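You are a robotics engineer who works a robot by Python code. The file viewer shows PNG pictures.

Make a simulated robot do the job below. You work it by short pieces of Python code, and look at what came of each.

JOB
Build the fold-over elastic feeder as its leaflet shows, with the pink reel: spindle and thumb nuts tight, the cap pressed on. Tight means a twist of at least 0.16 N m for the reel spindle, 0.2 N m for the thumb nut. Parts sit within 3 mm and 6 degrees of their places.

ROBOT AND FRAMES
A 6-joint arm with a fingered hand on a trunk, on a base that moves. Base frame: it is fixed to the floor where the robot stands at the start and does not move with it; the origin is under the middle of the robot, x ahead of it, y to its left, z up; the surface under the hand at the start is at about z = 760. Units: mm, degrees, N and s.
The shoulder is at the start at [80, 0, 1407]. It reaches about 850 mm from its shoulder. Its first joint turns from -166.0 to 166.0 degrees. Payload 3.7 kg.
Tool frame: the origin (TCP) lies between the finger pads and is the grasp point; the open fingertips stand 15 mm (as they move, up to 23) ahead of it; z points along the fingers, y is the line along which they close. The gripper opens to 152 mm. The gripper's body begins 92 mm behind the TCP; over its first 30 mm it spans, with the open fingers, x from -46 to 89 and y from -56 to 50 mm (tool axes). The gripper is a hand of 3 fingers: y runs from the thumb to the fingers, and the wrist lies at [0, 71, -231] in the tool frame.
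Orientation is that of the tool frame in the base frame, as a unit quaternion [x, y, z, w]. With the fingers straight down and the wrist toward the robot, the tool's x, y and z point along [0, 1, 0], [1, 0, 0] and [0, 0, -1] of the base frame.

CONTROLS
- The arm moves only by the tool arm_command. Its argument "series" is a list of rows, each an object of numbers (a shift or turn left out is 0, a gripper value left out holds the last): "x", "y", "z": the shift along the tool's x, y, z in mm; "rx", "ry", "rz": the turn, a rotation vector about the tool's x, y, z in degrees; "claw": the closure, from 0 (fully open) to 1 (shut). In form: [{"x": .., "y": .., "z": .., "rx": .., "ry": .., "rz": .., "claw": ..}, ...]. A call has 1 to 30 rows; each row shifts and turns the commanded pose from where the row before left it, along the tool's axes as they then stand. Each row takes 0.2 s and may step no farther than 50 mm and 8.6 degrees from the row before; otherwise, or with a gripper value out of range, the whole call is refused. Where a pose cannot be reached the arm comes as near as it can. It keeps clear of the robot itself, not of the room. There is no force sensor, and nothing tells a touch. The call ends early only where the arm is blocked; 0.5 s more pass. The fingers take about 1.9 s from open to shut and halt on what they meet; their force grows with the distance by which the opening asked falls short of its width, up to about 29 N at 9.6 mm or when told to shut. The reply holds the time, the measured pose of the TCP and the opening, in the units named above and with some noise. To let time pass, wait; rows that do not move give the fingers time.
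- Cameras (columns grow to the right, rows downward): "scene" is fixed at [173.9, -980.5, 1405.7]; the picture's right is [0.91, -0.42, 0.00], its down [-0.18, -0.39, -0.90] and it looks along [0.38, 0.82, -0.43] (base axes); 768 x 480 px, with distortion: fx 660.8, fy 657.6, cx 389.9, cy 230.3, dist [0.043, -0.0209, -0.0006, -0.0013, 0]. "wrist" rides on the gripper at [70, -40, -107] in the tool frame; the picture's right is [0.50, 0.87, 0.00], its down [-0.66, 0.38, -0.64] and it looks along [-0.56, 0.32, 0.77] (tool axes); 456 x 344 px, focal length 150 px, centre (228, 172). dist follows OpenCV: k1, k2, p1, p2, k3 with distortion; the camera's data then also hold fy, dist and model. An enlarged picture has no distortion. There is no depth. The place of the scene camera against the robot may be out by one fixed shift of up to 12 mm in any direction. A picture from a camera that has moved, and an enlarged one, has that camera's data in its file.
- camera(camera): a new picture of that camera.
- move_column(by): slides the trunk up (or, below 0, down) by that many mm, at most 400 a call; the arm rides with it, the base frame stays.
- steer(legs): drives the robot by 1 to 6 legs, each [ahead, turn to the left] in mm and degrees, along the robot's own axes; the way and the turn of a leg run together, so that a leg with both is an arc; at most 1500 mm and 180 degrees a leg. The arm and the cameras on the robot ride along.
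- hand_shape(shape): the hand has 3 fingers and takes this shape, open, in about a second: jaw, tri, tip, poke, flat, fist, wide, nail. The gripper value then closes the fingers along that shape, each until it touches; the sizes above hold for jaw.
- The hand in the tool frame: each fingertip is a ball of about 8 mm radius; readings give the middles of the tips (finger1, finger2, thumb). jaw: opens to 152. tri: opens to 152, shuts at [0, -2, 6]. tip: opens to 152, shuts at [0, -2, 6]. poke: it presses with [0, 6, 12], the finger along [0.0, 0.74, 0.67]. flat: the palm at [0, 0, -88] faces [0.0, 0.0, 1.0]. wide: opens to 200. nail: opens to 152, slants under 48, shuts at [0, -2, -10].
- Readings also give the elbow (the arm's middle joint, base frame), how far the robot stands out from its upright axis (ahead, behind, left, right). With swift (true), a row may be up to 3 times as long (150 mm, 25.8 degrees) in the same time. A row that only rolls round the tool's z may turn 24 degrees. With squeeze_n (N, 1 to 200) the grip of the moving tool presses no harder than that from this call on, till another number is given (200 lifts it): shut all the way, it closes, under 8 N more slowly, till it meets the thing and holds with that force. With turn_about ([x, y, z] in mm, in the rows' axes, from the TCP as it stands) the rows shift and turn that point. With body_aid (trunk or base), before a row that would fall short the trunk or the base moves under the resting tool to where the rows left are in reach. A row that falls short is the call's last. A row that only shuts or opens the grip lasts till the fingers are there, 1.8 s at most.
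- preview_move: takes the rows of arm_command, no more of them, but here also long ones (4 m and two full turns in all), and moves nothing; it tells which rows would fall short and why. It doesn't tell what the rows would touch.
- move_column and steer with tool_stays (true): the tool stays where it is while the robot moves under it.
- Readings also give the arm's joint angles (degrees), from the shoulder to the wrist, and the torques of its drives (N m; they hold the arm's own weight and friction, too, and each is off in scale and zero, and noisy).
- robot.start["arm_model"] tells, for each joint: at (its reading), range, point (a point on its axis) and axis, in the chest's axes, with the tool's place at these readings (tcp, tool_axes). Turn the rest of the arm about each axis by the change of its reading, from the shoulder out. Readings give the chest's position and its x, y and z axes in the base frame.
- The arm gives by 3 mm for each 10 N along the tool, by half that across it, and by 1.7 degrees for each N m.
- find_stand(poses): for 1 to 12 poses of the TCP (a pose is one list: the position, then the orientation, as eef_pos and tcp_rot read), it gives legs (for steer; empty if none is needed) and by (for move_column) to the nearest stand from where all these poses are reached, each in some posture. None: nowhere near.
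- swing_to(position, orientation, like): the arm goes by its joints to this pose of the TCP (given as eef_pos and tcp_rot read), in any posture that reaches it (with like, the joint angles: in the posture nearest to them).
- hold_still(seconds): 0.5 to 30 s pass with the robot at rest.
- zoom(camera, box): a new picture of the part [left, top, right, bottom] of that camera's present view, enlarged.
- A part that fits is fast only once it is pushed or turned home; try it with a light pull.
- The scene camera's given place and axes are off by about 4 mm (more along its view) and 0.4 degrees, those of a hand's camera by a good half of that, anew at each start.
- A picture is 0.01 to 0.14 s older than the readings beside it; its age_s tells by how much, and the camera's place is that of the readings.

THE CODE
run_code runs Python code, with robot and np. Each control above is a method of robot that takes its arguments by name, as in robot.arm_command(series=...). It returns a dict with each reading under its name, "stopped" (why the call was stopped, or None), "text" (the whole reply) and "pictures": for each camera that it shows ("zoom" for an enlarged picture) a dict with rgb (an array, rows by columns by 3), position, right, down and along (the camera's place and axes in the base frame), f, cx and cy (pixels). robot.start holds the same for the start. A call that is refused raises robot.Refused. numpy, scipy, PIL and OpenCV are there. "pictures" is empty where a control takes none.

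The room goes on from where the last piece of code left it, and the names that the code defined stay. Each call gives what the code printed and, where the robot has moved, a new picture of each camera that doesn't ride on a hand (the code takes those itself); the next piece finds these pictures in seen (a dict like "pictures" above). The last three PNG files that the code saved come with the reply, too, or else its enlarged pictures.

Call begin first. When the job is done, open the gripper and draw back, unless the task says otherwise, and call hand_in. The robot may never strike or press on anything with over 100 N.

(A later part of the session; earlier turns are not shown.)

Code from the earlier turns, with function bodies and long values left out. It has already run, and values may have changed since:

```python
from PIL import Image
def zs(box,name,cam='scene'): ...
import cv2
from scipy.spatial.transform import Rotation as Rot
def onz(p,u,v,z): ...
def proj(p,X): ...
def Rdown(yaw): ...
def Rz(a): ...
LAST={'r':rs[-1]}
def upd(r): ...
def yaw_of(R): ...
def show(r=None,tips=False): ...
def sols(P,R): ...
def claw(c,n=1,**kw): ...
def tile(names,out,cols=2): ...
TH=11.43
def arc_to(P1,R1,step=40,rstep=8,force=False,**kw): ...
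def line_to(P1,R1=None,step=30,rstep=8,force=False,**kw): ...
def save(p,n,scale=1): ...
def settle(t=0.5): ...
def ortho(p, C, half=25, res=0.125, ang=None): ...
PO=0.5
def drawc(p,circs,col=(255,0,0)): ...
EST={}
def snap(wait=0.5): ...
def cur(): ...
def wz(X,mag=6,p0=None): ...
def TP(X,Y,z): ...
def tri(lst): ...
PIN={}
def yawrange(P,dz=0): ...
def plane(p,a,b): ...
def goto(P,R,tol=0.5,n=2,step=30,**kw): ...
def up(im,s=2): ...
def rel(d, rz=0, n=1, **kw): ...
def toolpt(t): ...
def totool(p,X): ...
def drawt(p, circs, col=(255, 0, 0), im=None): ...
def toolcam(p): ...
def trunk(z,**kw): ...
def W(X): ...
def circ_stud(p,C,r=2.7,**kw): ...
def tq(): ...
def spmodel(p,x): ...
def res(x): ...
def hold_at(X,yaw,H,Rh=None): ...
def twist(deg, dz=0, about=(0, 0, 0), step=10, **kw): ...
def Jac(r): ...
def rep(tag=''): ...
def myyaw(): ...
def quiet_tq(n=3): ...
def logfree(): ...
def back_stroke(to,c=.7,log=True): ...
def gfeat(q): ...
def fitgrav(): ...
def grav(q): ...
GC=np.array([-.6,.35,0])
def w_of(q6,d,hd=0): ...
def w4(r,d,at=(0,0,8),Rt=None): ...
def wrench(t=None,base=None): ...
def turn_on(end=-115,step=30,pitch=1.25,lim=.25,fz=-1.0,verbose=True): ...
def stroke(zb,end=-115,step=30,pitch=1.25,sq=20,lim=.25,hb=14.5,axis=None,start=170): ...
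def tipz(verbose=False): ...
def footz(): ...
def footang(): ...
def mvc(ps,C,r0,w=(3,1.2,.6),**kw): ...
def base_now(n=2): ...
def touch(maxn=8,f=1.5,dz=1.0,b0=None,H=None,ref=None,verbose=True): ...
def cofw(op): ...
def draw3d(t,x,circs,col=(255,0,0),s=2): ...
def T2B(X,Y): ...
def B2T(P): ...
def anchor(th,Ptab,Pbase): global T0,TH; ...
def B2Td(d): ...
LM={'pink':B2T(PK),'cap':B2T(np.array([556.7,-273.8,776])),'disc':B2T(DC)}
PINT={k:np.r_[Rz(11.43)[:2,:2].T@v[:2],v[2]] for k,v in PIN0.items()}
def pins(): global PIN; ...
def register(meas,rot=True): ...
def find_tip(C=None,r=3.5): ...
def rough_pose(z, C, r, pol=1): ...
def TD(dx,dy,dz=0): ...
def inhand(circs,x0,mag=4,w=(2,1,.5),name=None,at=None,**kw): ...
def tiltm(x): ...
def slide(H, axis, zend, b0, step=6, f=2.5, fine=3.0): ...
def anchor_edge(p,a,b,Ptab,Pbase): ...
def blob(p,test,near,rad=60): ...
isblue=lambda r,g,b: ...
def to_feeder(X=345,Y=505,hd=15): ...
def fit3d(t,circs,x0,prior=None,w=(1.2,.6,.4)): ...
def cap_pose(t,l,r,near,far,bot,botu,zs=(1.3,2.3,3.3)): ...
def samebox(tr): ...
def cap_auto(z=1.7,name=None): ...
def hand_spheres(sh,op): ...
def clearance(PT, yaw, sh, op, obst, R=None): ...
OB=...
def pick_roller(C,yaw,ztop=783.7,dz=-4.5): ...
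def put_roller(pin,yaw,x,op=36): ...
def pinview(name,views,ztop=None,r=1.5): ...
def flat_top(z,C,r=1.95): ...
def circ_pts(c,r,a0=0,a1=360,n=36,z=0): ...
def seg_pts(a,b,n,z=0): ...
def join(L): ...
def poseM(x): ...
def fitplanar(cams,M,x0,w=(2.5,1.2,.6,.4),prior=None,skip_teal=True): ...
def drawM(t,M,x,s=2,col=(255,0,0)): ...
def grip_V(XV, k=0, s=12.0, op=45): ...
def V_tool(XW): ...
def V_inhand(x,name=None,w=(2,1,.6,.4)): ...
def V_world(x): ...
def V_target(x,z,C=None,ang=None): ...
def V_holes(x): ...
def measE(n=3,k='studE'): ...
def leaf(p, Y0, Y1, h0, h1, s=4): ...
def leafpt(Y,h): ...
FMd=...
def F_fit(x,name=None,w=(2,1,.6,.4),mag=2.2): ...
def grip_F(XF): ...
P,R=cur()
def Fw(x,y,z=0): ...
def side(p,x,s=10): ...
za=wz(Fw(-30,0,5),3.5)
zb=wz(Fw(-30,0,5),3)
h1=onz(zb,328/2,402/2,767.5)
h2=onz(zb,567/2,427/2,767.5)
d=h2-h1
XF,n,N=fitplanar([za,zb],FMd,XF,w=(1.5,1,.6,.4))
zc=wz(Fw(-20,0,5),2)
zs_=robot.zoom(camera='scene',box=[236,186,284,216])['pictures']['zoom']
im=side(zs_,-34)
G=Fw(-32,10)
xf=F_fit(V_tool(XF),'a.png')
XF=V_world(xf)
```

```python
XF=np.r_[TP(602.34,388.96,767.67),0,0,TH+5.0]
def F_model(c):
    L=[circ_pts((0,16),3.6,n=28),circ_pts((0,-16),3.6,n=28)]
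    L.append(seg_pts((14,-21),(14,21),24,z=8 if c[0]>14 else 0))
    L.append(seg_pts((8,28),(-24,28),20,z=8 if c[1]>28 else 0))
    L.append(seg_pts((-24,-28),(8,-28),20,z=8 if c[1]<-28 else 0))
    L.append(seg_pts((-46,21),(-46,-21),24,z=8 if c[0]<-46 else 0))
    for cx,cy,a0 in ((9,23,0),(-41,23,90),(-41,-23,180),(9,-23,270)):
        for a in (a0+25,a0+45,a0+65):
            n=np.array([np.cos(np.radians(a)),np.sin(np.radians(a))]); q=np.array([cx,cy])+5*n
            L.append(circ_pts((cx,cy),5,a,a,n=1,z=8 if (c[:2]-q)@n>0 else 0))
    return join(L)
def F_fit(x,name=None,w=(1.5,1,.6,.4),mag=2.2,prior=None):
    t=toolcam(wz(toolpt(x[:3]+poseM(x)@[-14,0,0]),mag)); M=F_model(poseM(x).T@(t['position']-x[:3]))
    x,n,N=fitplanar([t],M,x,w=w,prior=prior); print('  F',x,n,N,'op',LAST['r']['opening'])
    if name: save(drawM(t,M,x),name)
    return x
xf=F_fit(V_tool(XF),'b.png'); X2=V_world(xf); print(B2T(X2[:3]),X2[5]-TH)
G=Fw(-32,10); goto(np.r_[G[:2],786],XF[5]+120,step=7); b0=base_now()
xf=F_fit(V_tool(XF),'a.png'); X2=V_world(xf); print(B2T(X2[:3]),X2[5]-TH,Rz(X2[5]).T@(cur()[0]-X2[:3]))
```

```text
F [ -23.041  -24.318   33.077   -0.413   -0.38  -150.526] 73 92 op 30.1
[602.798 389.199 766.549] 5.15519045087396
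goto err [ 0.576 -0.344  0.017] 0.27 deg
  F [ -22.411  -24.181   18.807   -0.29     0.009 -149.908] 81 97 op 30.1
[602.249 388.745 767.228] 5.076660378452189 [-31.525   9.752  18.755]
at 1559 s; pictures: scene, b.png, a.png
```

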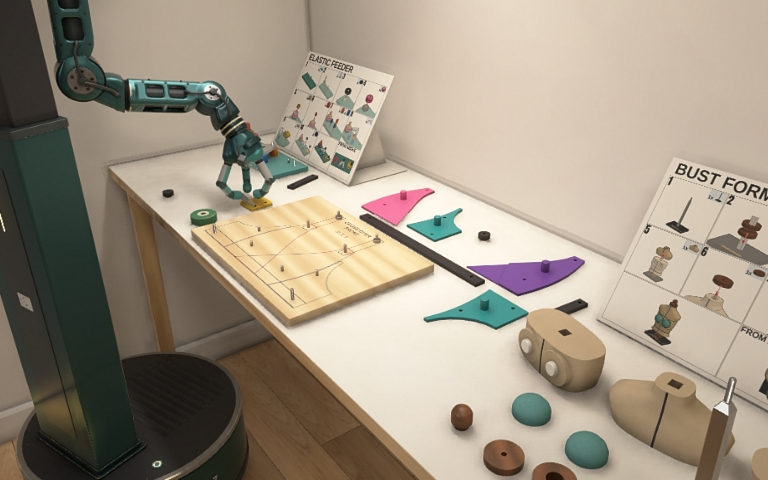

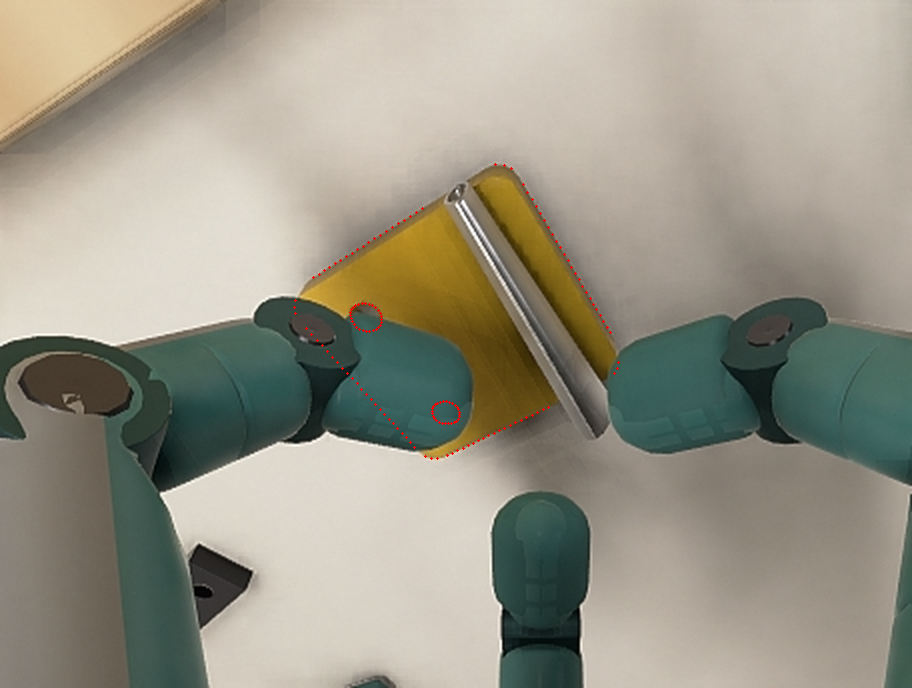

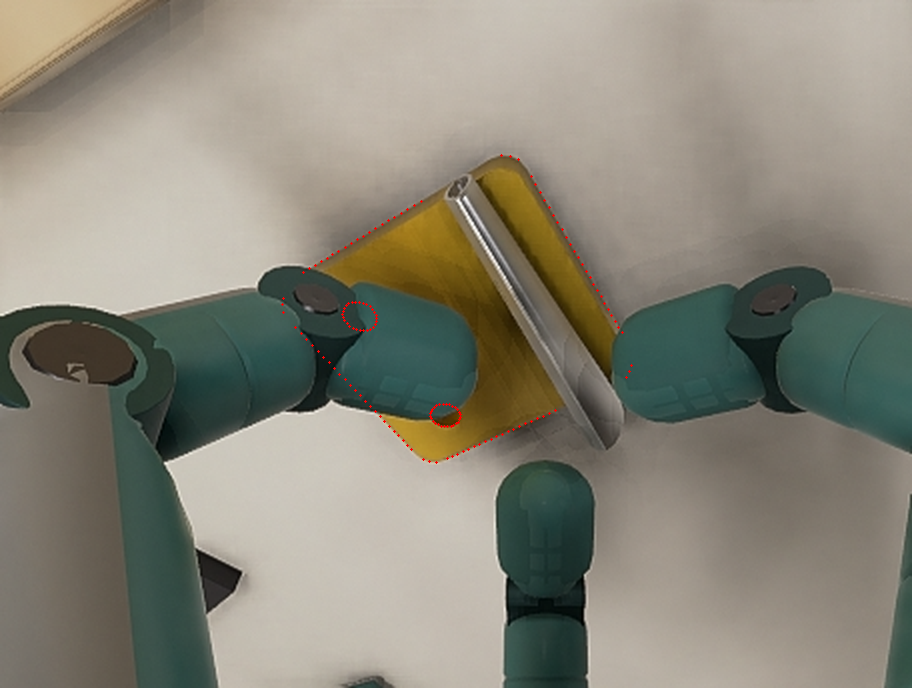

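```python
G=Fw(-32,8.5); goto(np.r_[G[:2],777],XF[5]+120,step=5); print(wrench(tq()-b0))
goto(np.r_[G[:2],770],XF[5]+120,step=4); print(wrench(tq()-b0)); b0=base_now()
hit,_=touch(8,f=1.2,b0=b0)
xf=F_fit(V_tool(XF),'b.png'); X2=V_world(xf); print(Rz(X2[5]).T@(cur()[0]-X2[:3]))
rel([0,0,1.8]); snap(); print(cur()[0],wrench(tq()-b0))
for op in (22,17,13):
    claw(cofw(op),squeeze_n=200); snap(); show(tips=True); print(wrench(tq()-b0)); xf=F_fit(xf)
xf=F_fit(xf,'a.png')
```

```text
goto err [-0.24  -0.595 -0.564] 0.26 deg
[ 0.127 -0.139 -0.222 -0.03 ]
goto err [ 1.542  0.866 -0.239] 0.44 deg
[-0.142  0.065  0.907 -0.007]
   down 0 [479.051 517.268 769.759] [-0.049  0.007 -0.113  0.027]
   down 1 [478.014 515.26  767.607] [ 0.038 -0.007  0.072 -0.016]
   down 2 [477.831 515.85  766.446] [-0.027  0.101  0.096  0.015]
   down 3 [478.301 514.974 766.281] [-0.341  0.152 -0.106  0.027]
   down 4 [478.757 515.953 765.225] [-0.85   0.273 -1.375  0.028]
  F [ -24.373  -23.811   -1.704    0.225   -0.384 -150.404] 83 109 op 30.2
[-32.959   8.67   -1.546]
[478.096 516.175 766.455] [ 0.058  0.017 -0.     0.034]
t 1571.8 P [479.3 517.4 767.2] yaw 139.8 zax [-0.004  0.    -1.   ] open 22.0 q [28.9, -9.8, 86.6, -35.5, -52.6, -118.3] base [136.2, 493.0, 34.5] chz 1432.8
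   tips [[16.4, 10.1, -9.8], [-17.3, 10.5, -9.4], [0.2, -19.0, -10.7]] tq [-1.27, 2.57, 0.78, 3.09, -0.36, 0.22, -0.08]
[ 0.17  -0.095 -0.36   0.009]
  F [ -24.698  -22.995   -0.904    0.199   -0.47  -154.447] 87 99 op 22.0
t 1573.6 P [478.6 515.1 767.1] yaw 139.8 zax [-0.004  0.    -1.   ] open 16.0 q [28.8, -9.8, 86.7, -35.4, -52.7, -118.4] base [136.2, 493.0, 34.5] chz 1432.8
   tips [[14.1, 8.0, -10.0], [-13.2, 8.3, -10.9], [-0.2, -15.6, -9.6]] tq [-1.21, 1.94, 0.79, 2.96, -0.27, 0.17, -0.09]
[-0.174  0.179 -0.612  0.017]
  F [ -24.087  -22.954   -0.356    0.148   -0.493 -152.693] 82 94 op 16.0
t 1575.0 P [480.1 516.7 766.8] yaw 139.8 zax [-0.004  0.    -1.   ] open 13.3 q [28.9, -9.8, 86.7, -35.4, -52.7, -118.4] base [136.2, 493.0, 34.5] chz 1432.8
   tips [[12.7, 8.3, -10.1], [-11.9, 6.7, -10.2], [-0.5, -13.6, -10.9]] tq [-1.4, 2.06, 0.83, 2.97, -0.27, 0.23, -0.05]
[ 0.173  0.218 -0.851  0.004]
  F [ -23.698  -22.995   -0.523    0.103   -0.272 -152.492] 85 95 op 13.3
  F [ -23.674  -22.993   -0.56     0.11    -0.24  -152.52 ] 87 94 op 13.3
at 1575 s; pictures: scene, b.png, a.png
```

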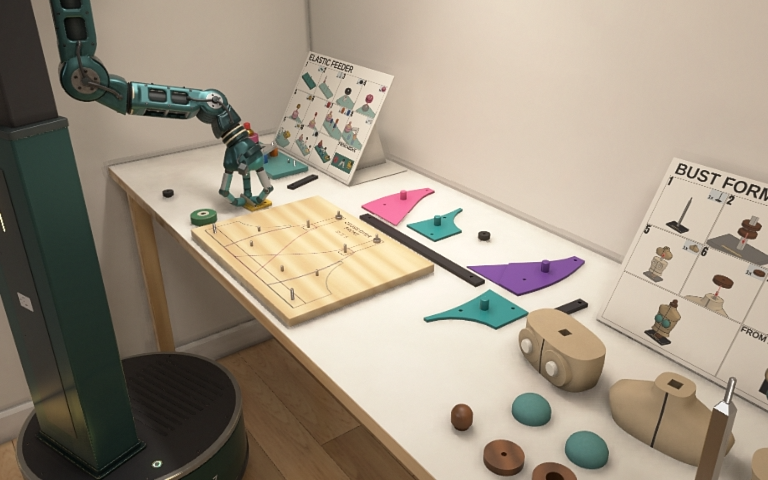

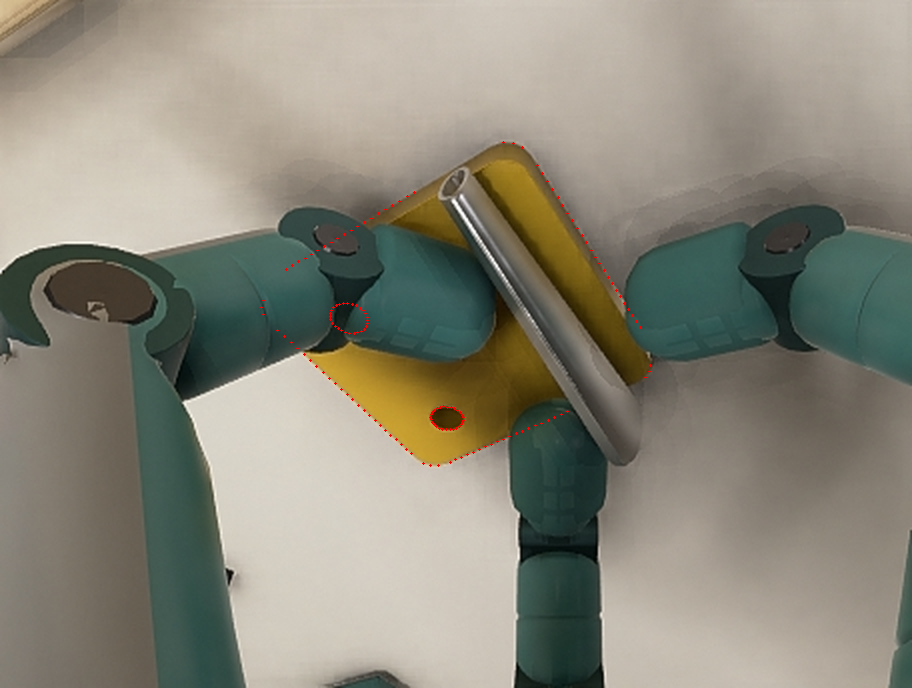

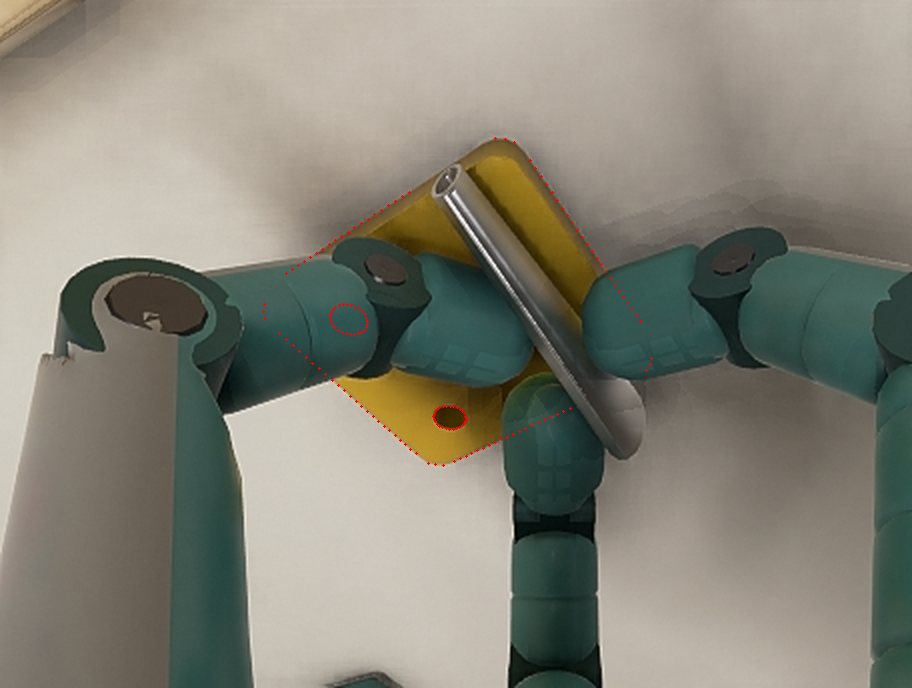

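```python
claw(cofw(9)); snap(); show(tips=True); print(wrench(tq()-b0)); xf=F_fit(xf)
rel([0,0,3]); snap(); xf=F_fit(xf); rel([0,0,3]); snap(); show(); xf=F_fit(xf)
for i in range(3):
    settle(4); snap(0); xf=F_fit(xf)
xf=F_fit(xf,'a.png'); print(wrench(tq()-b0)); show(tips=True)
```

```text
t 1576.5 P [478.9 516.2 767.1] yaw 139.8 zax [-0.004  0.    -1.   ] open 12.2 q [28.9, -9.8, 86.6, -35.5, -52.6, -118.3] base [136.2, 493.0, 34.5] chz 1432.8
   tips [[13.4, 7.8, -10.2], [-10.0, 6.6, -12.1], [0.0, -12.4, -12.1]] tq [-1.22, 2.81, 0.75, 3.17, -0.36, 0.21, -0.07]
[ 0.105 -0.06  -0.014 -0.008]
  F [ -23.407  -22.478   -1.304   -0.343   -0.226 -152.804] 86 95 op 12.2
  F [ -22.911  -22.521   -1.214   -0.169    1.266 -152.217] 72 93 op 12.3
t 1578.6 P [479.2 517.  773.2] yaw 139.8 zax [-0.005  0.002 -1.   ] open 12.3 q [28.9, -10.1, 88.4, -34.8, -53.8, -119.4] base [136.2, 493.0, 34.5] chz 1432.8
  F [ -22.616  -22.674   -1.533   -0.353    1.544 -152.611] 73 94 op 12.3
  F [ -22.672  -22.658   -1.447   -0.379    1.458 -152.556] 73 94 op 12.3
  F [ -22.622  -22.688   -1.53    -0.401    1.611 -152.525] 72 94 op 12.3
  F [ -22.676  -22.661   -1.448   -0.36     1.453 -152.563] 73 94 op 12.3
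  F [ -22.662  -22.659   -1.465   -0.334    1.485 -152.544] 73 94 op 12.3
[-0.059  0.087  0.485  0.009]
t 1590.6 P [479.3 517.  773.2] yaw 139.8 zax [-0.005  0.002 -1.   ] open 12.3 q [28.9, -10.1, 88.4, -34.8, -53.8, -119.4] base [136.2, 493.0, 34.5] chz 1432.8
   tips [[13.1, 7.9, -11.2], [-10.0, 6.6, -12.1], [-0.1, -10.7, -11.5]] tq [-1.37, 2.8, 0.85, 3.28, -0.36, 0.22, -0.08]
at 1591 s; pictures: scene, a.png
```

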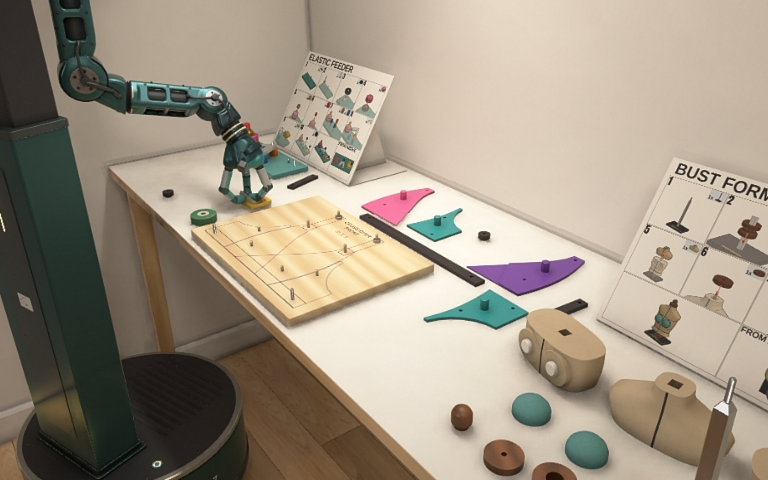

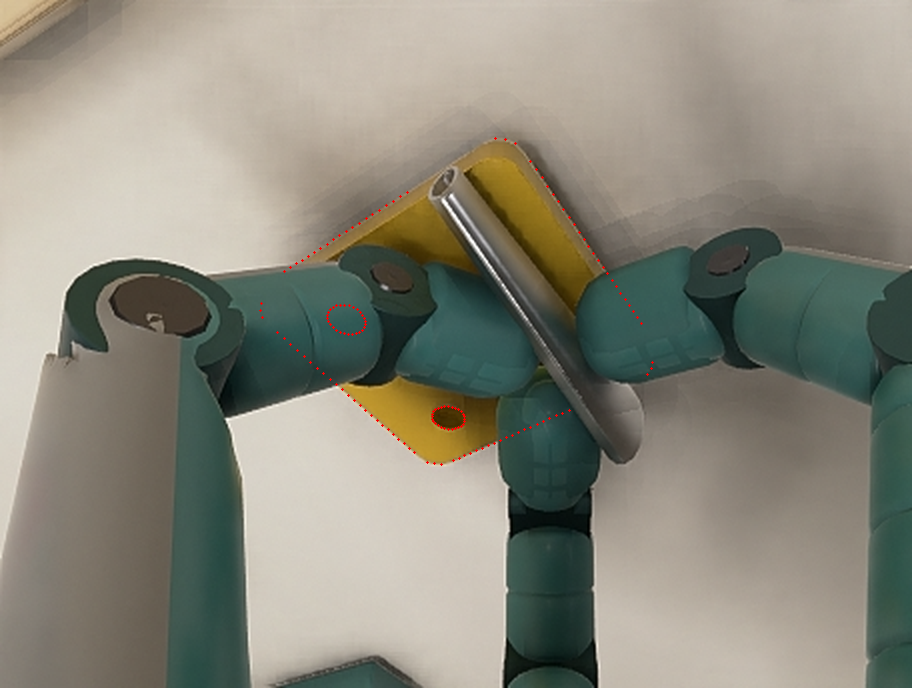

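```python
def F_target(x,z):
    C=(PIN['pinD']+PIN['studE'])/2; d=(PIN['pinD']-PIN['studE'])[:2]; ang=np.arctan2(d[1],d[0])-np.pi/2
    ex=np.array([np.cos(ang),np.sin(ang),0]); ez=np.array([0,0,-1.]); W=np.stack([ex,np.cross(ez,ex),ez],1)
    R=Rot.from_matrix(W@poseM(x).T); return np.r_[C[:2],z]-R.apply(x[:3]),R
def F_holes(x):
    M=poseM(x); return np.round(np.r_[toolpt(x[:3]+M@np.array([0,-16,8.]))-PIN['pinD'],toolpt(x[:3]+M@np.array([0,16,8.]))-PIN['studE']],2)
VO={}
for e in ('pinA','pinB'):
    for i,s in enumerate(np.linspace(0,1,7)):
        q=PINT['pinC']*(1-s)+PINT[e]*s; VO[e+str(i)]=(q[0],q[1],11.5,808)
P,R=F_target(xf,783.3); PT=B2T(P); yw=yaw_of(R)-TH; print(PT,yw,R.as_matrix()[:,2])
for op in (12,30): print(clearance(PT,yw,'nail',op,{**{k:v for k,v in OB.items() if k not in 'DE'},**VO}),clearance(PT,yw,'nail',op,{'E':OB['E'],'D':OB['D']}))
for dz in (0,-20,-40): print(dz,yawrange(P,dz),yawrange(P+[0,0,35],dz),yawrange(cur()[0]+[0,0,45],dz))
```

```text
[741.859 560.225 781.116] 117.40043141355278 [ 0.023  0.013 -1.   ]
(np.float64(14.9), 'pinB2') (np.float64(2.7), 'E')
(np.float64(13.2), 'pinB2') (np.float64(2.5), 'E')
0 [(-180, -175), (-165, -85), (105, 175)] [(-180, -180), (-165, -60), (80, 175)] [(-180, -80), (40, 155), (165, 175)]
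-20 [(-180, -180), (-165, -70), (90, 175)] [(-180, -180), (-165, -45), (65, 175)] [(-180, -90), (50, 155), (165, 175)]
-40 [(-180, -180), (-165, -55), (75, 175)] [(-180, -180), (-165, -25), (45, 175)] [(-180, -100), (60, 155), (165, 175)]
at 1591 s; pictures: none, as the robot has not moved
```

```python
P0,R0=cur(); line_to(np.r_[P0[:2],800],R0,step=8); snap(); xf=F_fit(xf)
trunk(1400,tool_stays=True); snap()
line_to(TP(650,480,818),R0,step=14); snap(); xf=F_fit(xf)
line_to(TP(750,600,835),R,step=14); snap(); show(); xf=F_fit(xf)
p=EST['p']; im=drawc(p,[(PIN[k],2) for k in ('pinA','pinB','pinC','pinD','studE')]); Image.fromarray(up(im,2)).save('a.png')
```

```text
F [ -22.932  -22.439   -1.098   -0.056    1.31  -152.205] 72 94 op 12.3
  F [ -22.743  -22.501   -1.205   -0.035    1.62  -152.087] 71 93 op 12.3
t 1600.1 P [599.8 761.9 833.9] yaw 133.0 zax [ 0.026  0.015 -1.   ] open 12.3 q [-3.8, 25.1, 62.4, -40.3, -83.9, -90.7] base [136.2, 493.0, 34.5] chz 1404.1
  F [ -22.645  -22.57    -1.235   -0.43     1.838 -152.657] 79 93 op 12.3
at 1600 s; pictures: scene, a.png
```

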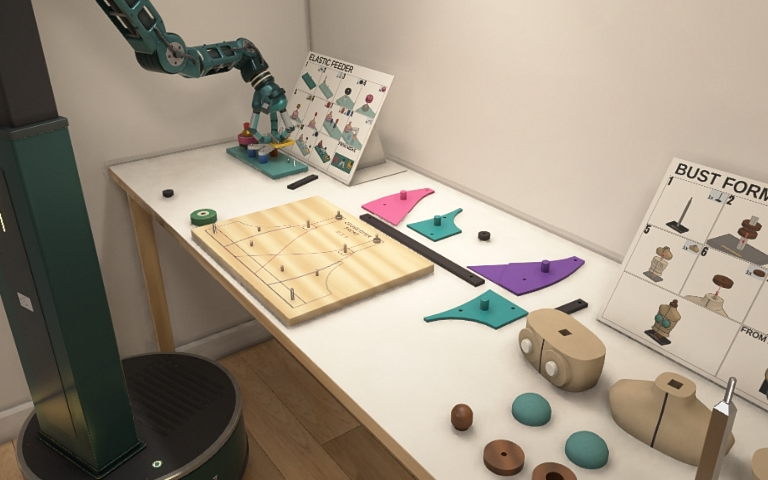

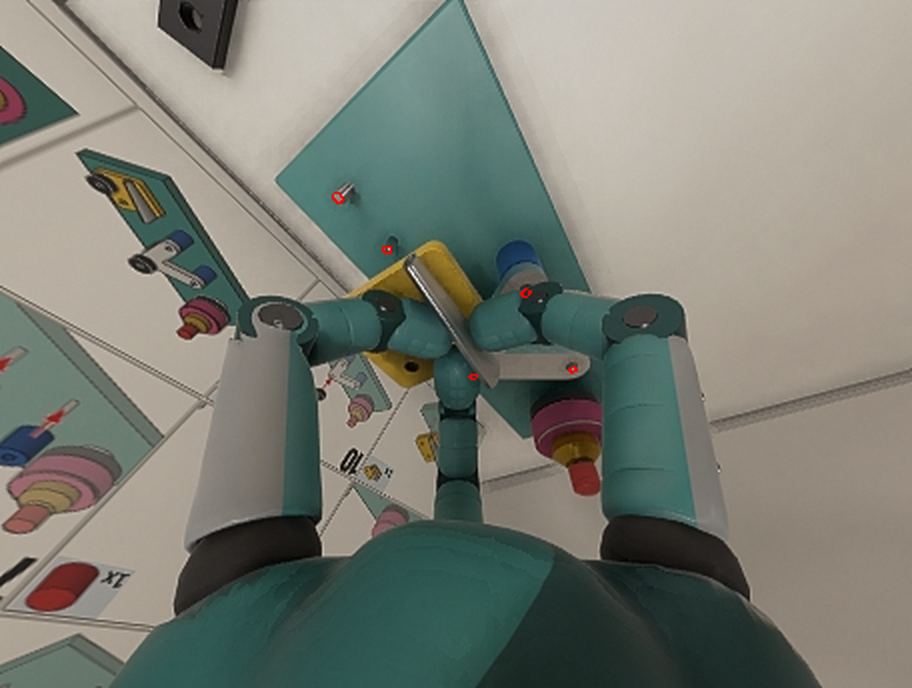

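```python
def look2(keys=('pinD','studE'),name='a.png'):
    ims=[];out={}
    for k in keys:
        z=wz(PIN[k],6); f=flat_top(z,PIN[k]) if k in('studE','pinC') else None
        if f: out[k]=f['C']; print('  ',k,f['C']-PIN[k],f['n'],round(f['r'],2))
        u,v=proj(z,PIN[k])[0]; im=drawc(z,[(PIN[k],1.95),(np.r_[PIN[k][:2],775.3],3)]); u,v=int(u),int(v)
        ims.append(up(np.ascontiguousarray(im[max(v-90,0):v+60,max(u-60,0):u+90]),4))
    tile(ims,name,2); return out
o1=look2(name='a.png')
line_to(TP(742,578,820),R,step=10); snap(); o2=look2(name='b.png'); xf=F_fit(xf,'c.png')
```

```text
studE [-0.061  0.655  0.   ] 72 1.98
   studE [-0.043  0.065  0.   ] 70 1.96
  F [ -22.632  -22.568   -1.244   -0.39     1.851 -152.66 ] 79 93 op 12.3
at 1601 s; pictures: scene, a.png, b.png, c.png
```

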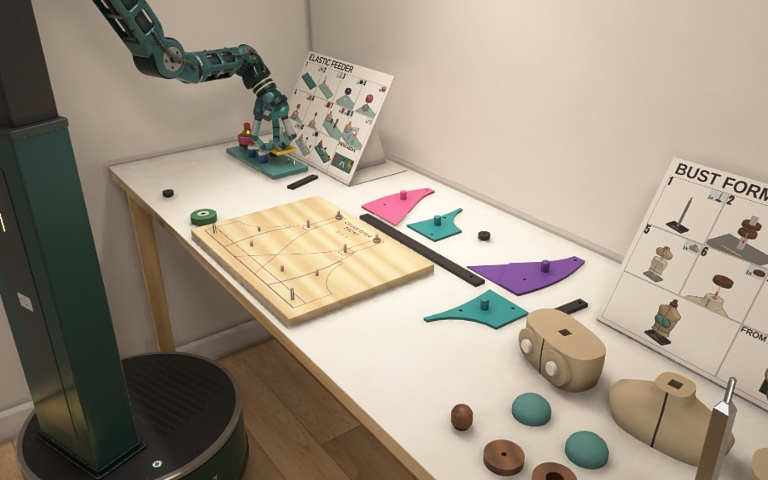

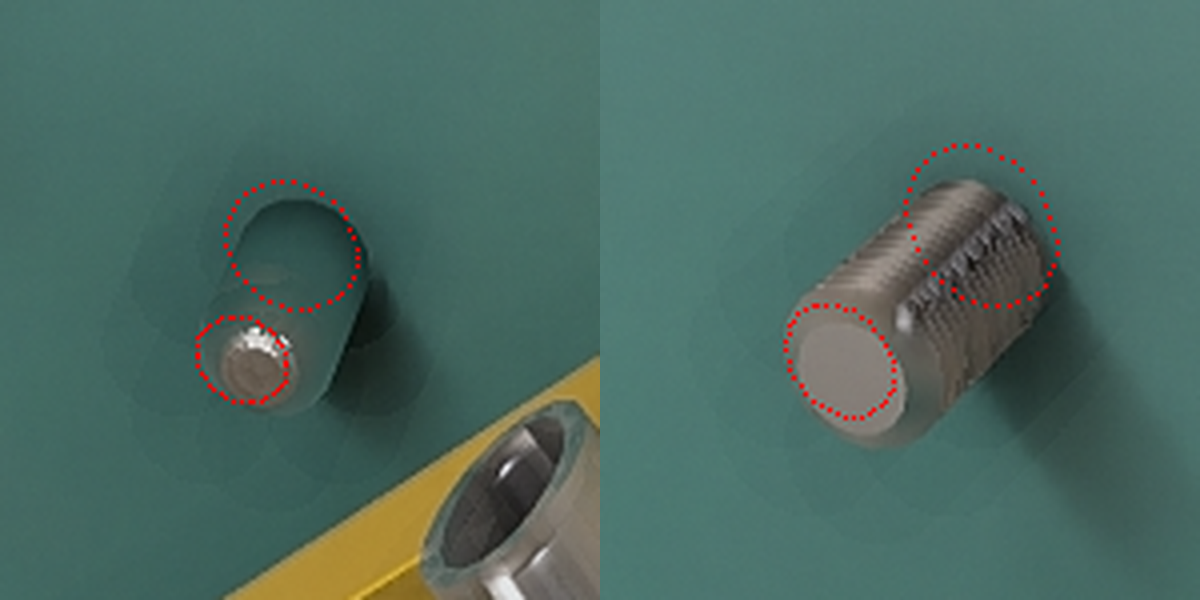

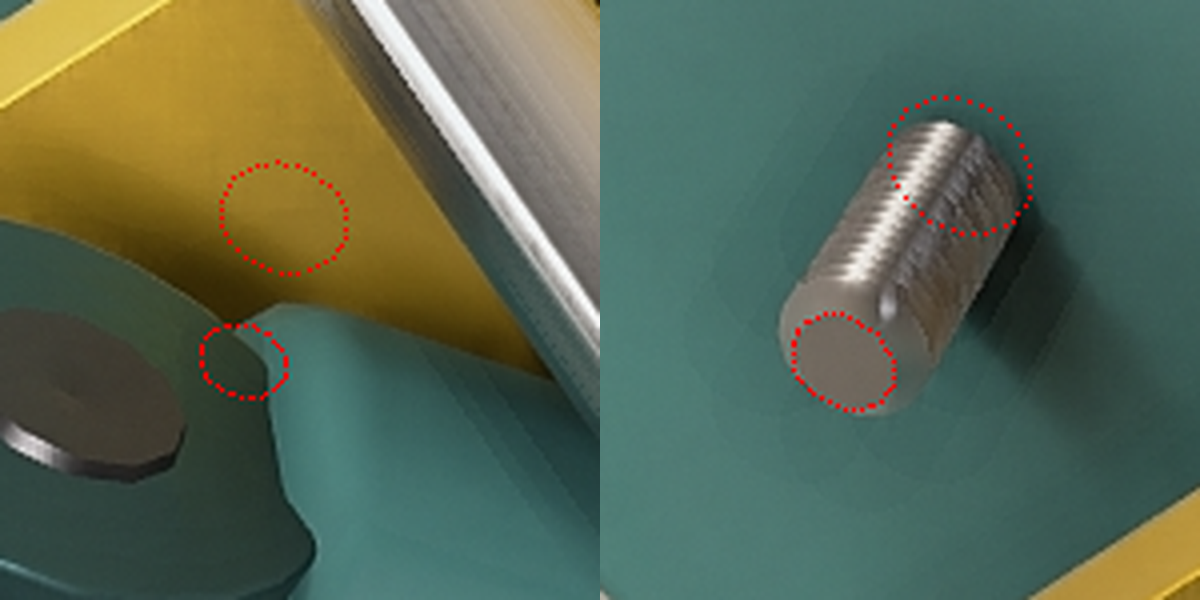

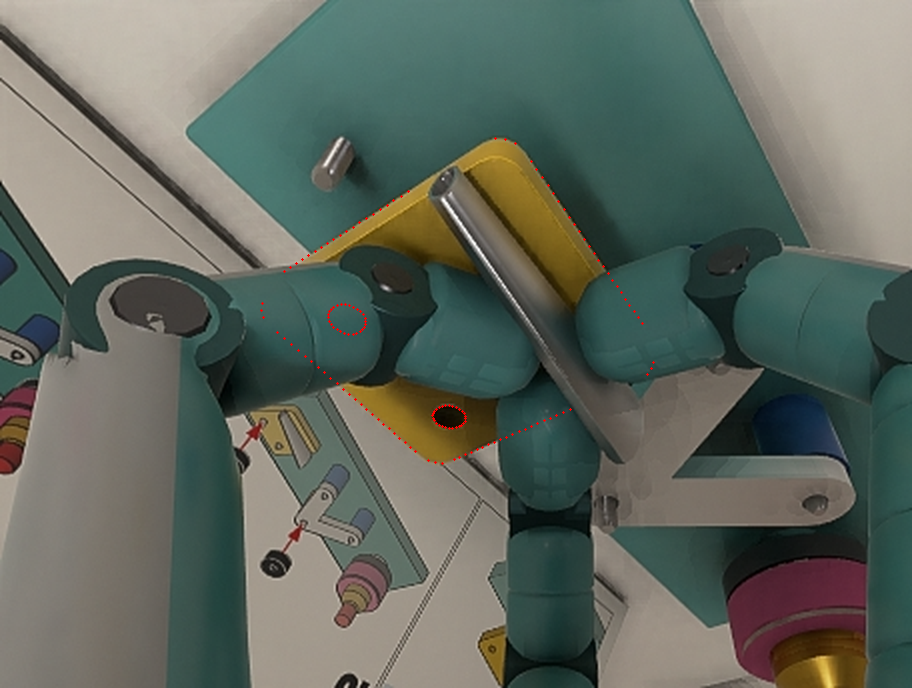

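```python
xa=np.array([-22.9,-22.55,-1.0,-0.45,1.3,-152.6])
P,R=F_target(xa,812); line_to(P+[0,0.3,0],R,step=8); P,R=F_target(xa,805); goto(P+[0,0.3,0],R,step=5); print(F_holes(xa)); b0=base_now()
for i in range(7):
    rel([0,0,-1.5]); snap(); w=wrench(tq()-b0); print(F_holes(xa),w)
    if w[2]<-1.0: break
xf=F_fit(xf,'a.png')
```

```text
goto err [ 0.642 -0.203 -0.308] 0.41 deg
[ 0.67 -0.02  8.96  0.56 -0.12  2.67]
[0.2  0.92 8.06 0.12 0.82 1.79] [ 0.296 -0.047 -0.148 -0.019]
[0.52 1.42 6.49 0.43 1.32 0.17] [ 0.082 -0.131 -0.098 -0.01 ]
[ 1.19  1.18  4.89  1.11  1.08 -1.39] [-0.15  -0.057  0.339 -0.013]
[ 1.21  0.73  2.99  1.11  0.63 -3.31] [-0.    -0.103 -0.091 -0.016]
[ 1.44  0.98  1.19  1.38  0.89 -5.1 ] [ 0.173 -0.095 -0.425 -0.012]
[ 0.69  0.31 -0.77  0.62  0.22 -7.07] [ 0.112 -0.068 -0.143 -0.016]
[ 0.85  1.23 -1.18  0.76  1.14 -7.45] [ 0.009 -0.037 -0.141 -0.023]
  F [ -22.574  -22.503   -1.113   -0.995    1.827 -152.669] 76 93 op 12.1
at 1613 s; pictures: scene, a.png
```

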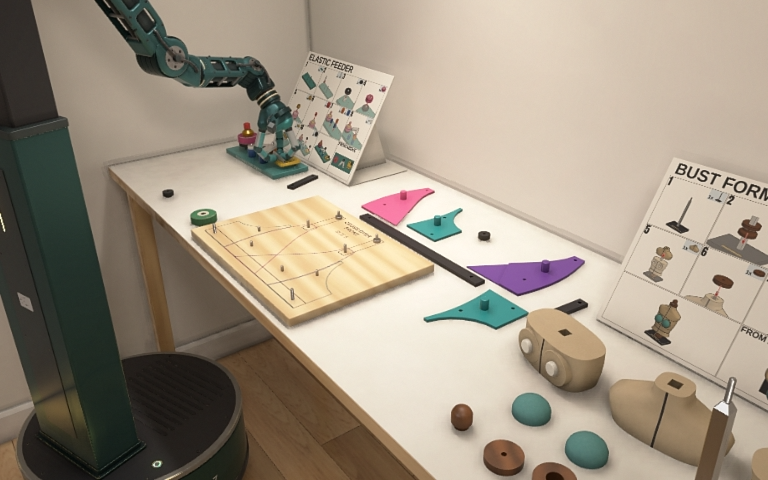

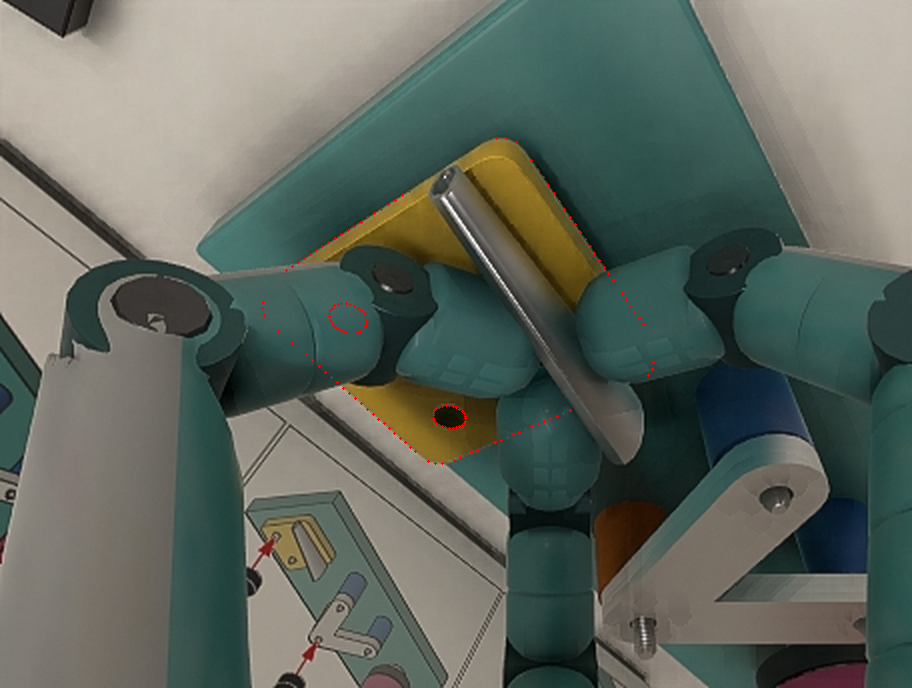

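```python
for i in range(12):
    rel([0,0,-1.4]); snap(); w=wrench(tq()-b0); print(F_holes(xa),w)
    if w[2]<-1.5: break
xf=F_fit(xf,'a.png'); print(F_holes(xf))
```

```text
[ 0.53  0.99 -2.63  0.45  0.89 -8.94] [ 0.945  0.092 -0.979 -0.04 ]
[  0.39   0.5   -3.97   0.32   0.4  -10.3 ] [ 1.513  0.331 -1.735 -0.02 ]
  F [ -22.871  -22.468   -3.13    -0.06    -1.397 -152.786] 76 93 op 11.9
[ 0.53  0.72 -1.59  0.57  0.66 -8.41]
at 1615 s; pictures: scene, a.png
```

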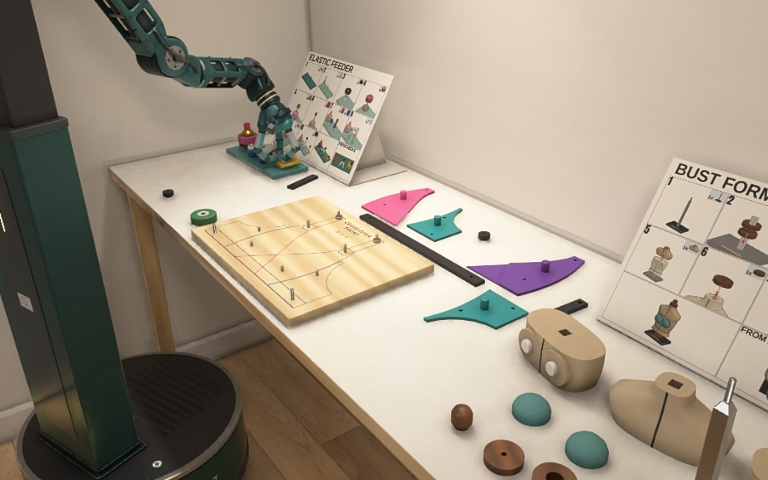

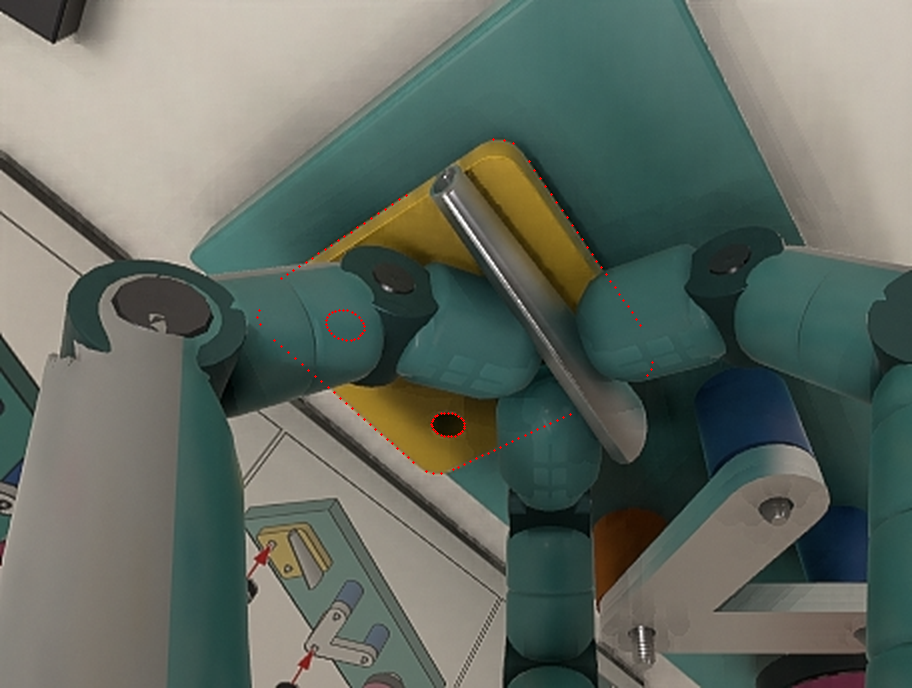

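```python
rel([-1.1,-0.3,1.5]); snap(); w=wrench(tq()-b0); xf=F_fit(xf); print(F_holes(xf),w)
for i in range(12):
    lat=-np.clip(w[:2]*.5,-.7,.7)*(np.abs(w[:2])>.5)
    rel([lat[0],lat[1],-1.4]); snap(); w=wrench(tq()-b0); xf=F_fit(xf); print(F_holes(xf),w)
    if w[2]<-1.5: break
xf=F_fit(xf,'a.png'); print(F_holes(xf))
```

```text
F [ -22.7    -22.461   -1.69    -0.576    0.741 -152.572] 78 93 op 11.8
[-0.17  0.41 -2.44 -0.27  0.3  -8.96] [ 0.259 -0.192 -0.496 -0.014]
  F [ -22.981  -22.324   -2.06    -0.285    0.115 -153.119] 78 92 op 11.5
[-0.58  0.79 -3.42 -0.33  0.78 -9.94] [-0.251 -0.163 -0.661 -0.057]
  F [ -22.654  -22.424   -2.418    1.926    0.132 -152.679] 75 94 op 11.5
[ -0.27  -0.02  -5.12  -0.33  -0.1  -10.57] [-0.16  -0.15  -0.125 -0.021]
  F [ -22.647  -22.419   -2.611    4.096   -2.284 -152.272] 60 94 op 11.5
[  0.43   0.15  -5.47   0.08   0.01 -10.45] [-0.038 -0.127 -0.117 -0.006]
  F [ -21.743  -23.009   -4.835    4.062   -0.016 -151.656] 59 91 op 11.5
[  0.61  -0.87  -5.99  -0.08  -1.06 -10.43] [ 0.031 -0.137 -0.009 -0.003]
  F [ -22.215  -22.772   -4.616    6.252   -3.516 -151.514] 51 91 op 11.5
[  1.24   0.12  -6.4    0.41  -0.09 -10.72] [-1.328  0.242 -0.595 -0.02 ]
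  F [ -21.845  -23.363   -6.329    7.305   -3.034 -150.56 ] 45 91 op 11.5
[  0.96  -0.59  -7.08  -0.42  -0.89 -10.82] [-0.569  0.004 -0.036 -0.007]
  F [ -21.372  -23.935   -7.115    9.236   -2.858 -149.05 ] 36 91 op 11.5
[  1.77  -1.81  -7.61  -0.55  -2.22 -10.5 ] [-0.165 -0.103 -0.654 -0.03 ]
  F [ -21.428  -23.702   -6.808    8.616   -2.798 -149.455] 39 91 op 11.7
[  2.12  -1.94  -7.79   0.06  -2.33 -10.92] [ 0.816 -0.476 -2.412 -0.034]
  F [ -21.364  -23.66    -6.968    8.352   -2.654 -149.697] 43 91 op 11.7
[  1.93  -1.95  -7.6    0.01  -2.32 -10.8 ]
at 1624 s; pictures: scene, a.png
```

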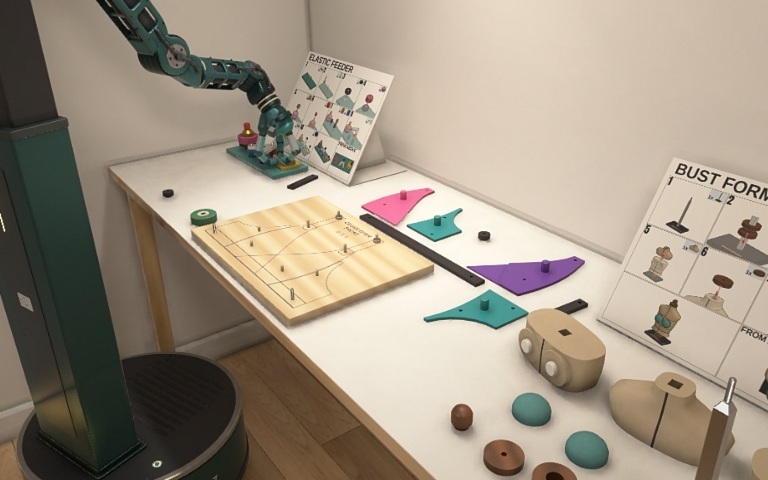

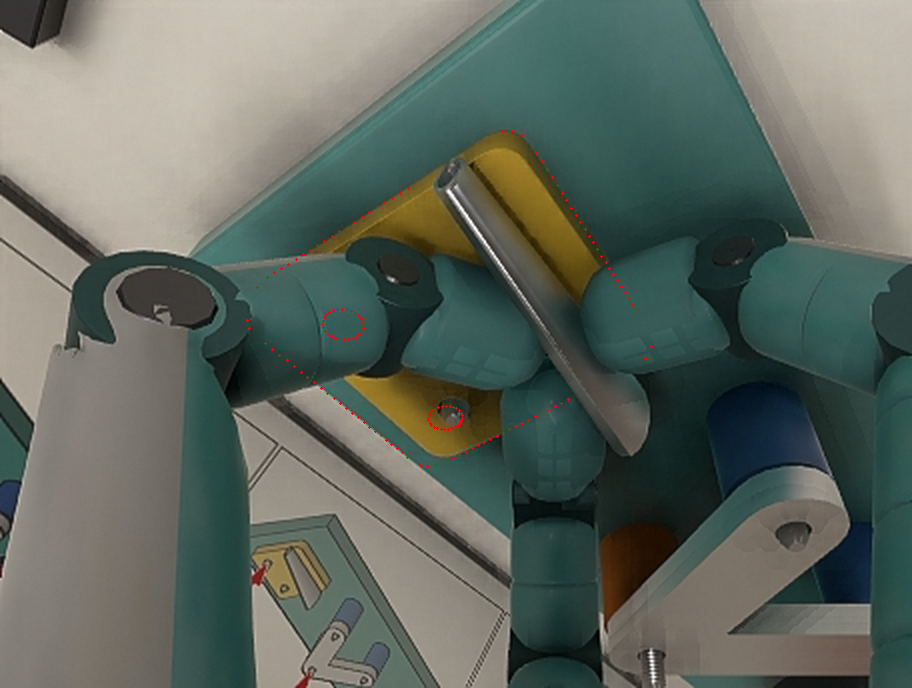

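```python
print(F_holes(xa),B2T(cur()[0]))
xf=F_fit(xa,'a.png',w=(1,.6,.4)); print(F_holes(xf))
zs([255,140,315,180],'b.png')
```

```text
[  0.27   0.33 -12.1    0.2    0.24 -18.42] [742.055 560.36  781.94 ]
  F [ -23.075  -22.326   -1.122   -0.689    0.676 -152.744] 70 93 op 11.7
[  0.25   0.69 -11.84   0.26   0.62 -18.44]
at 1624 s; pictures: a.png, b.png
```

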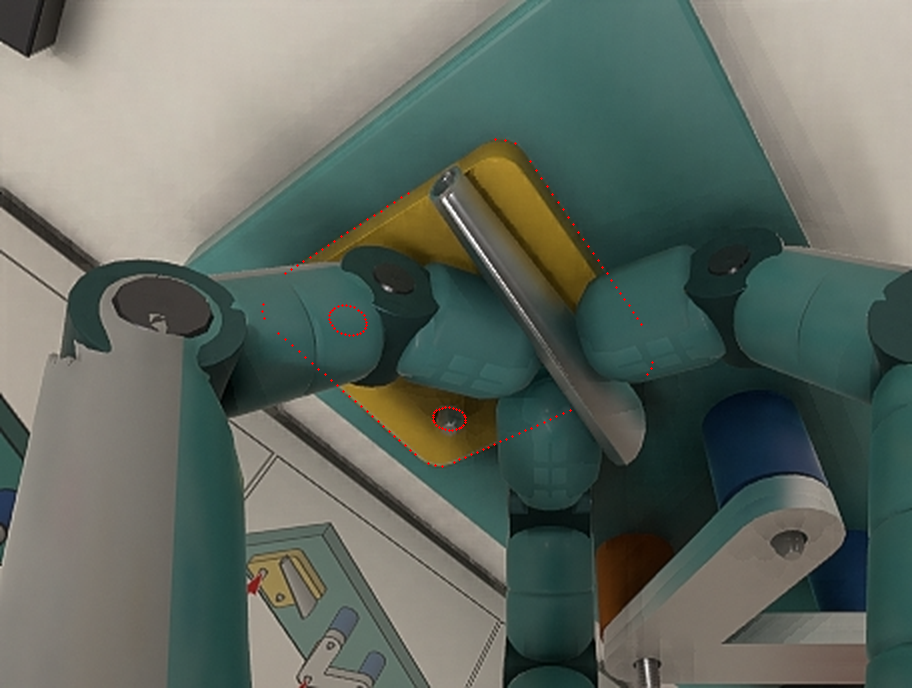

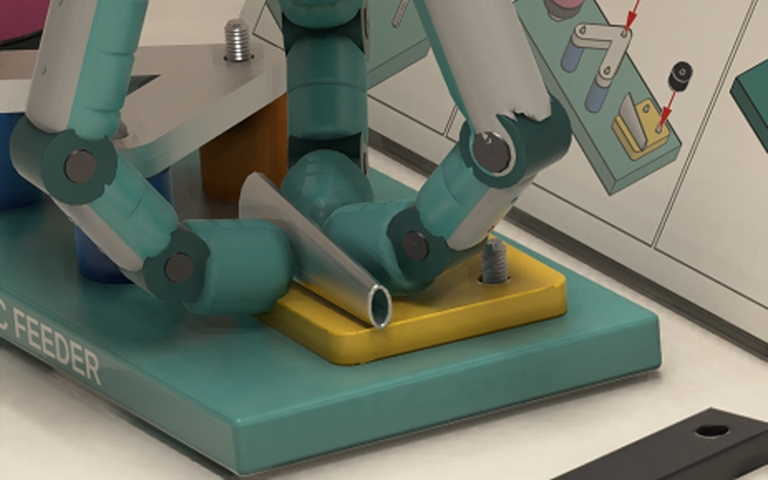

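```python
rel([0,0,1.4]); claw(cofw(27)); snap(); print(wrench(tq()-b0))
for i in range(3): rel([0,0,7]); snap(); print(wrench(tq()-b0))
P,R=cur(); line_to(np.r_[P[:2],845],TH+118,step=15); snap(); 
zs([225,120,315,180],'b.png'); Image.fromarray(up(EST['p']['rgb'],2)).save('a.png')
print(LM)
```

```text
[-0.3    0.28  -1.321 -0.002]
[ 0.085 -0.119 -0.385 -0.01 ]
[ 0.1   -0.148 -0.615 -0.01 ]
[ 0.139 -0.037 -0.145 -0.022]
{'pink': array([ 453.391, -248.169,  778.577]), 'cap': array([ 458.098, -372.976,  776.   ]), 'disc': array([ 533.174, -389.   ,  767.208]), 'nut2': array([898.81 , -70.879, 773.986])}
at 1631 s; pictures: scene, b.png, a.png
```

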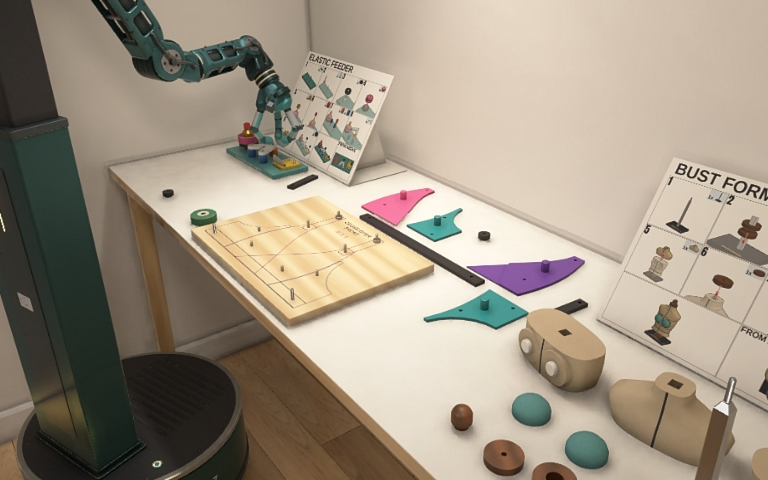

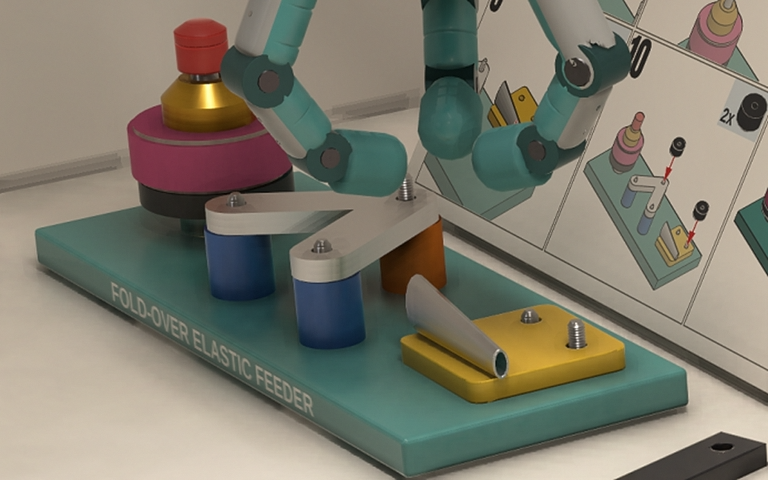

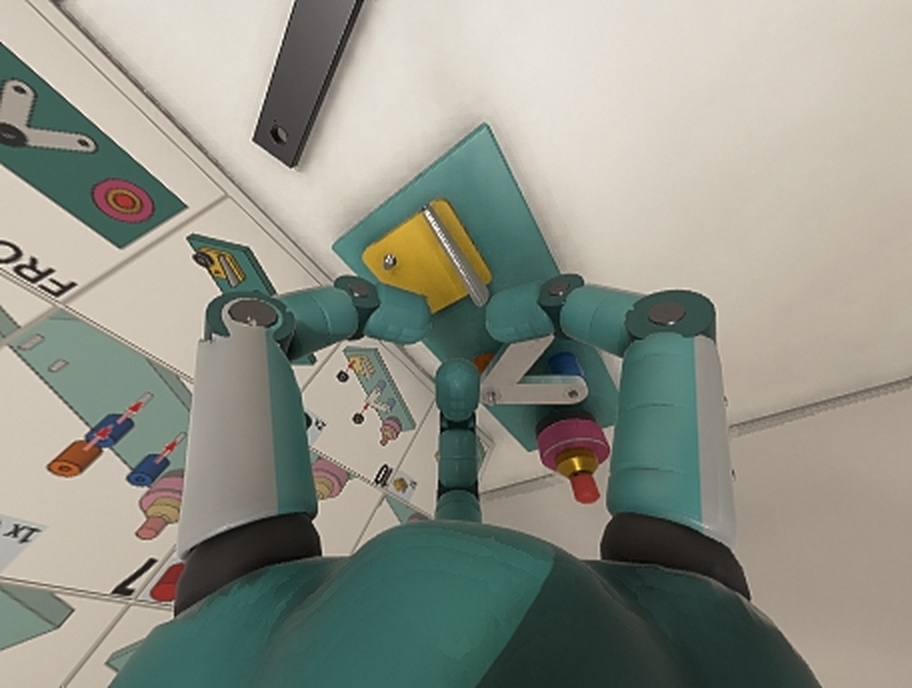

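```python
show()
for dz in (0,40,70): print(dz,yawrange(TP(436,566,777),dz),yawrange(TP(436,566,830),dz),yawrange(TP(470,566,830),dz))
for yaw in (-130,-90,0,60,90,120): print(yaw,[np.round(q) for q in sols(TP(436,566,777)-[0,0,60],Rdown(TH+yaw))][:2])
print(GC)
```

```text
t 1630.8 P [602.4 721.7 846.7] yaw 133.3 zax [ 0.011 -0.    -1.   ] open 27.2 q [0.8, 21.2, 71.2, -39.7, -85.6, -98.5] base [136.2, 493.0, 34.5] chz 1404.8
0 [(-35, -35), (95, 100)] [] [(-60, -60), (110, 115)]
40 [(-50, -5), (70, 110)] [] [(-65, -45), (95, 115)]
70 [(-60, 125)] [(-40, -25), (85, 105)] [(-70, -30), (80, 125)]
-130 [array([  3., -30.,   0.,  94.,  38., -36., 121.]), array([   3.,  -30.,    0.,   94., -142.,   36.,  -59.])]
-90 [array([ 16., -23.,   0.,  92.,  43., -72.,  78.])]
0 [array([  -2.,  -10.,    0.,   82.,   14., -109.,   22.])]
60 [array([ -21.,  -10.,    0.,   82.,  -13., -110.,  -20.])]
90 [array([ -30.,  -13.,    0.,   84.,  -25., -103.,  -39.])]
120 [array([-37., -17.,   0.,  88., -35., -91., -57.])]
[-0.6   0.35  0.  ]
at 1631 s; pictures: none, as the robot has not moved
```

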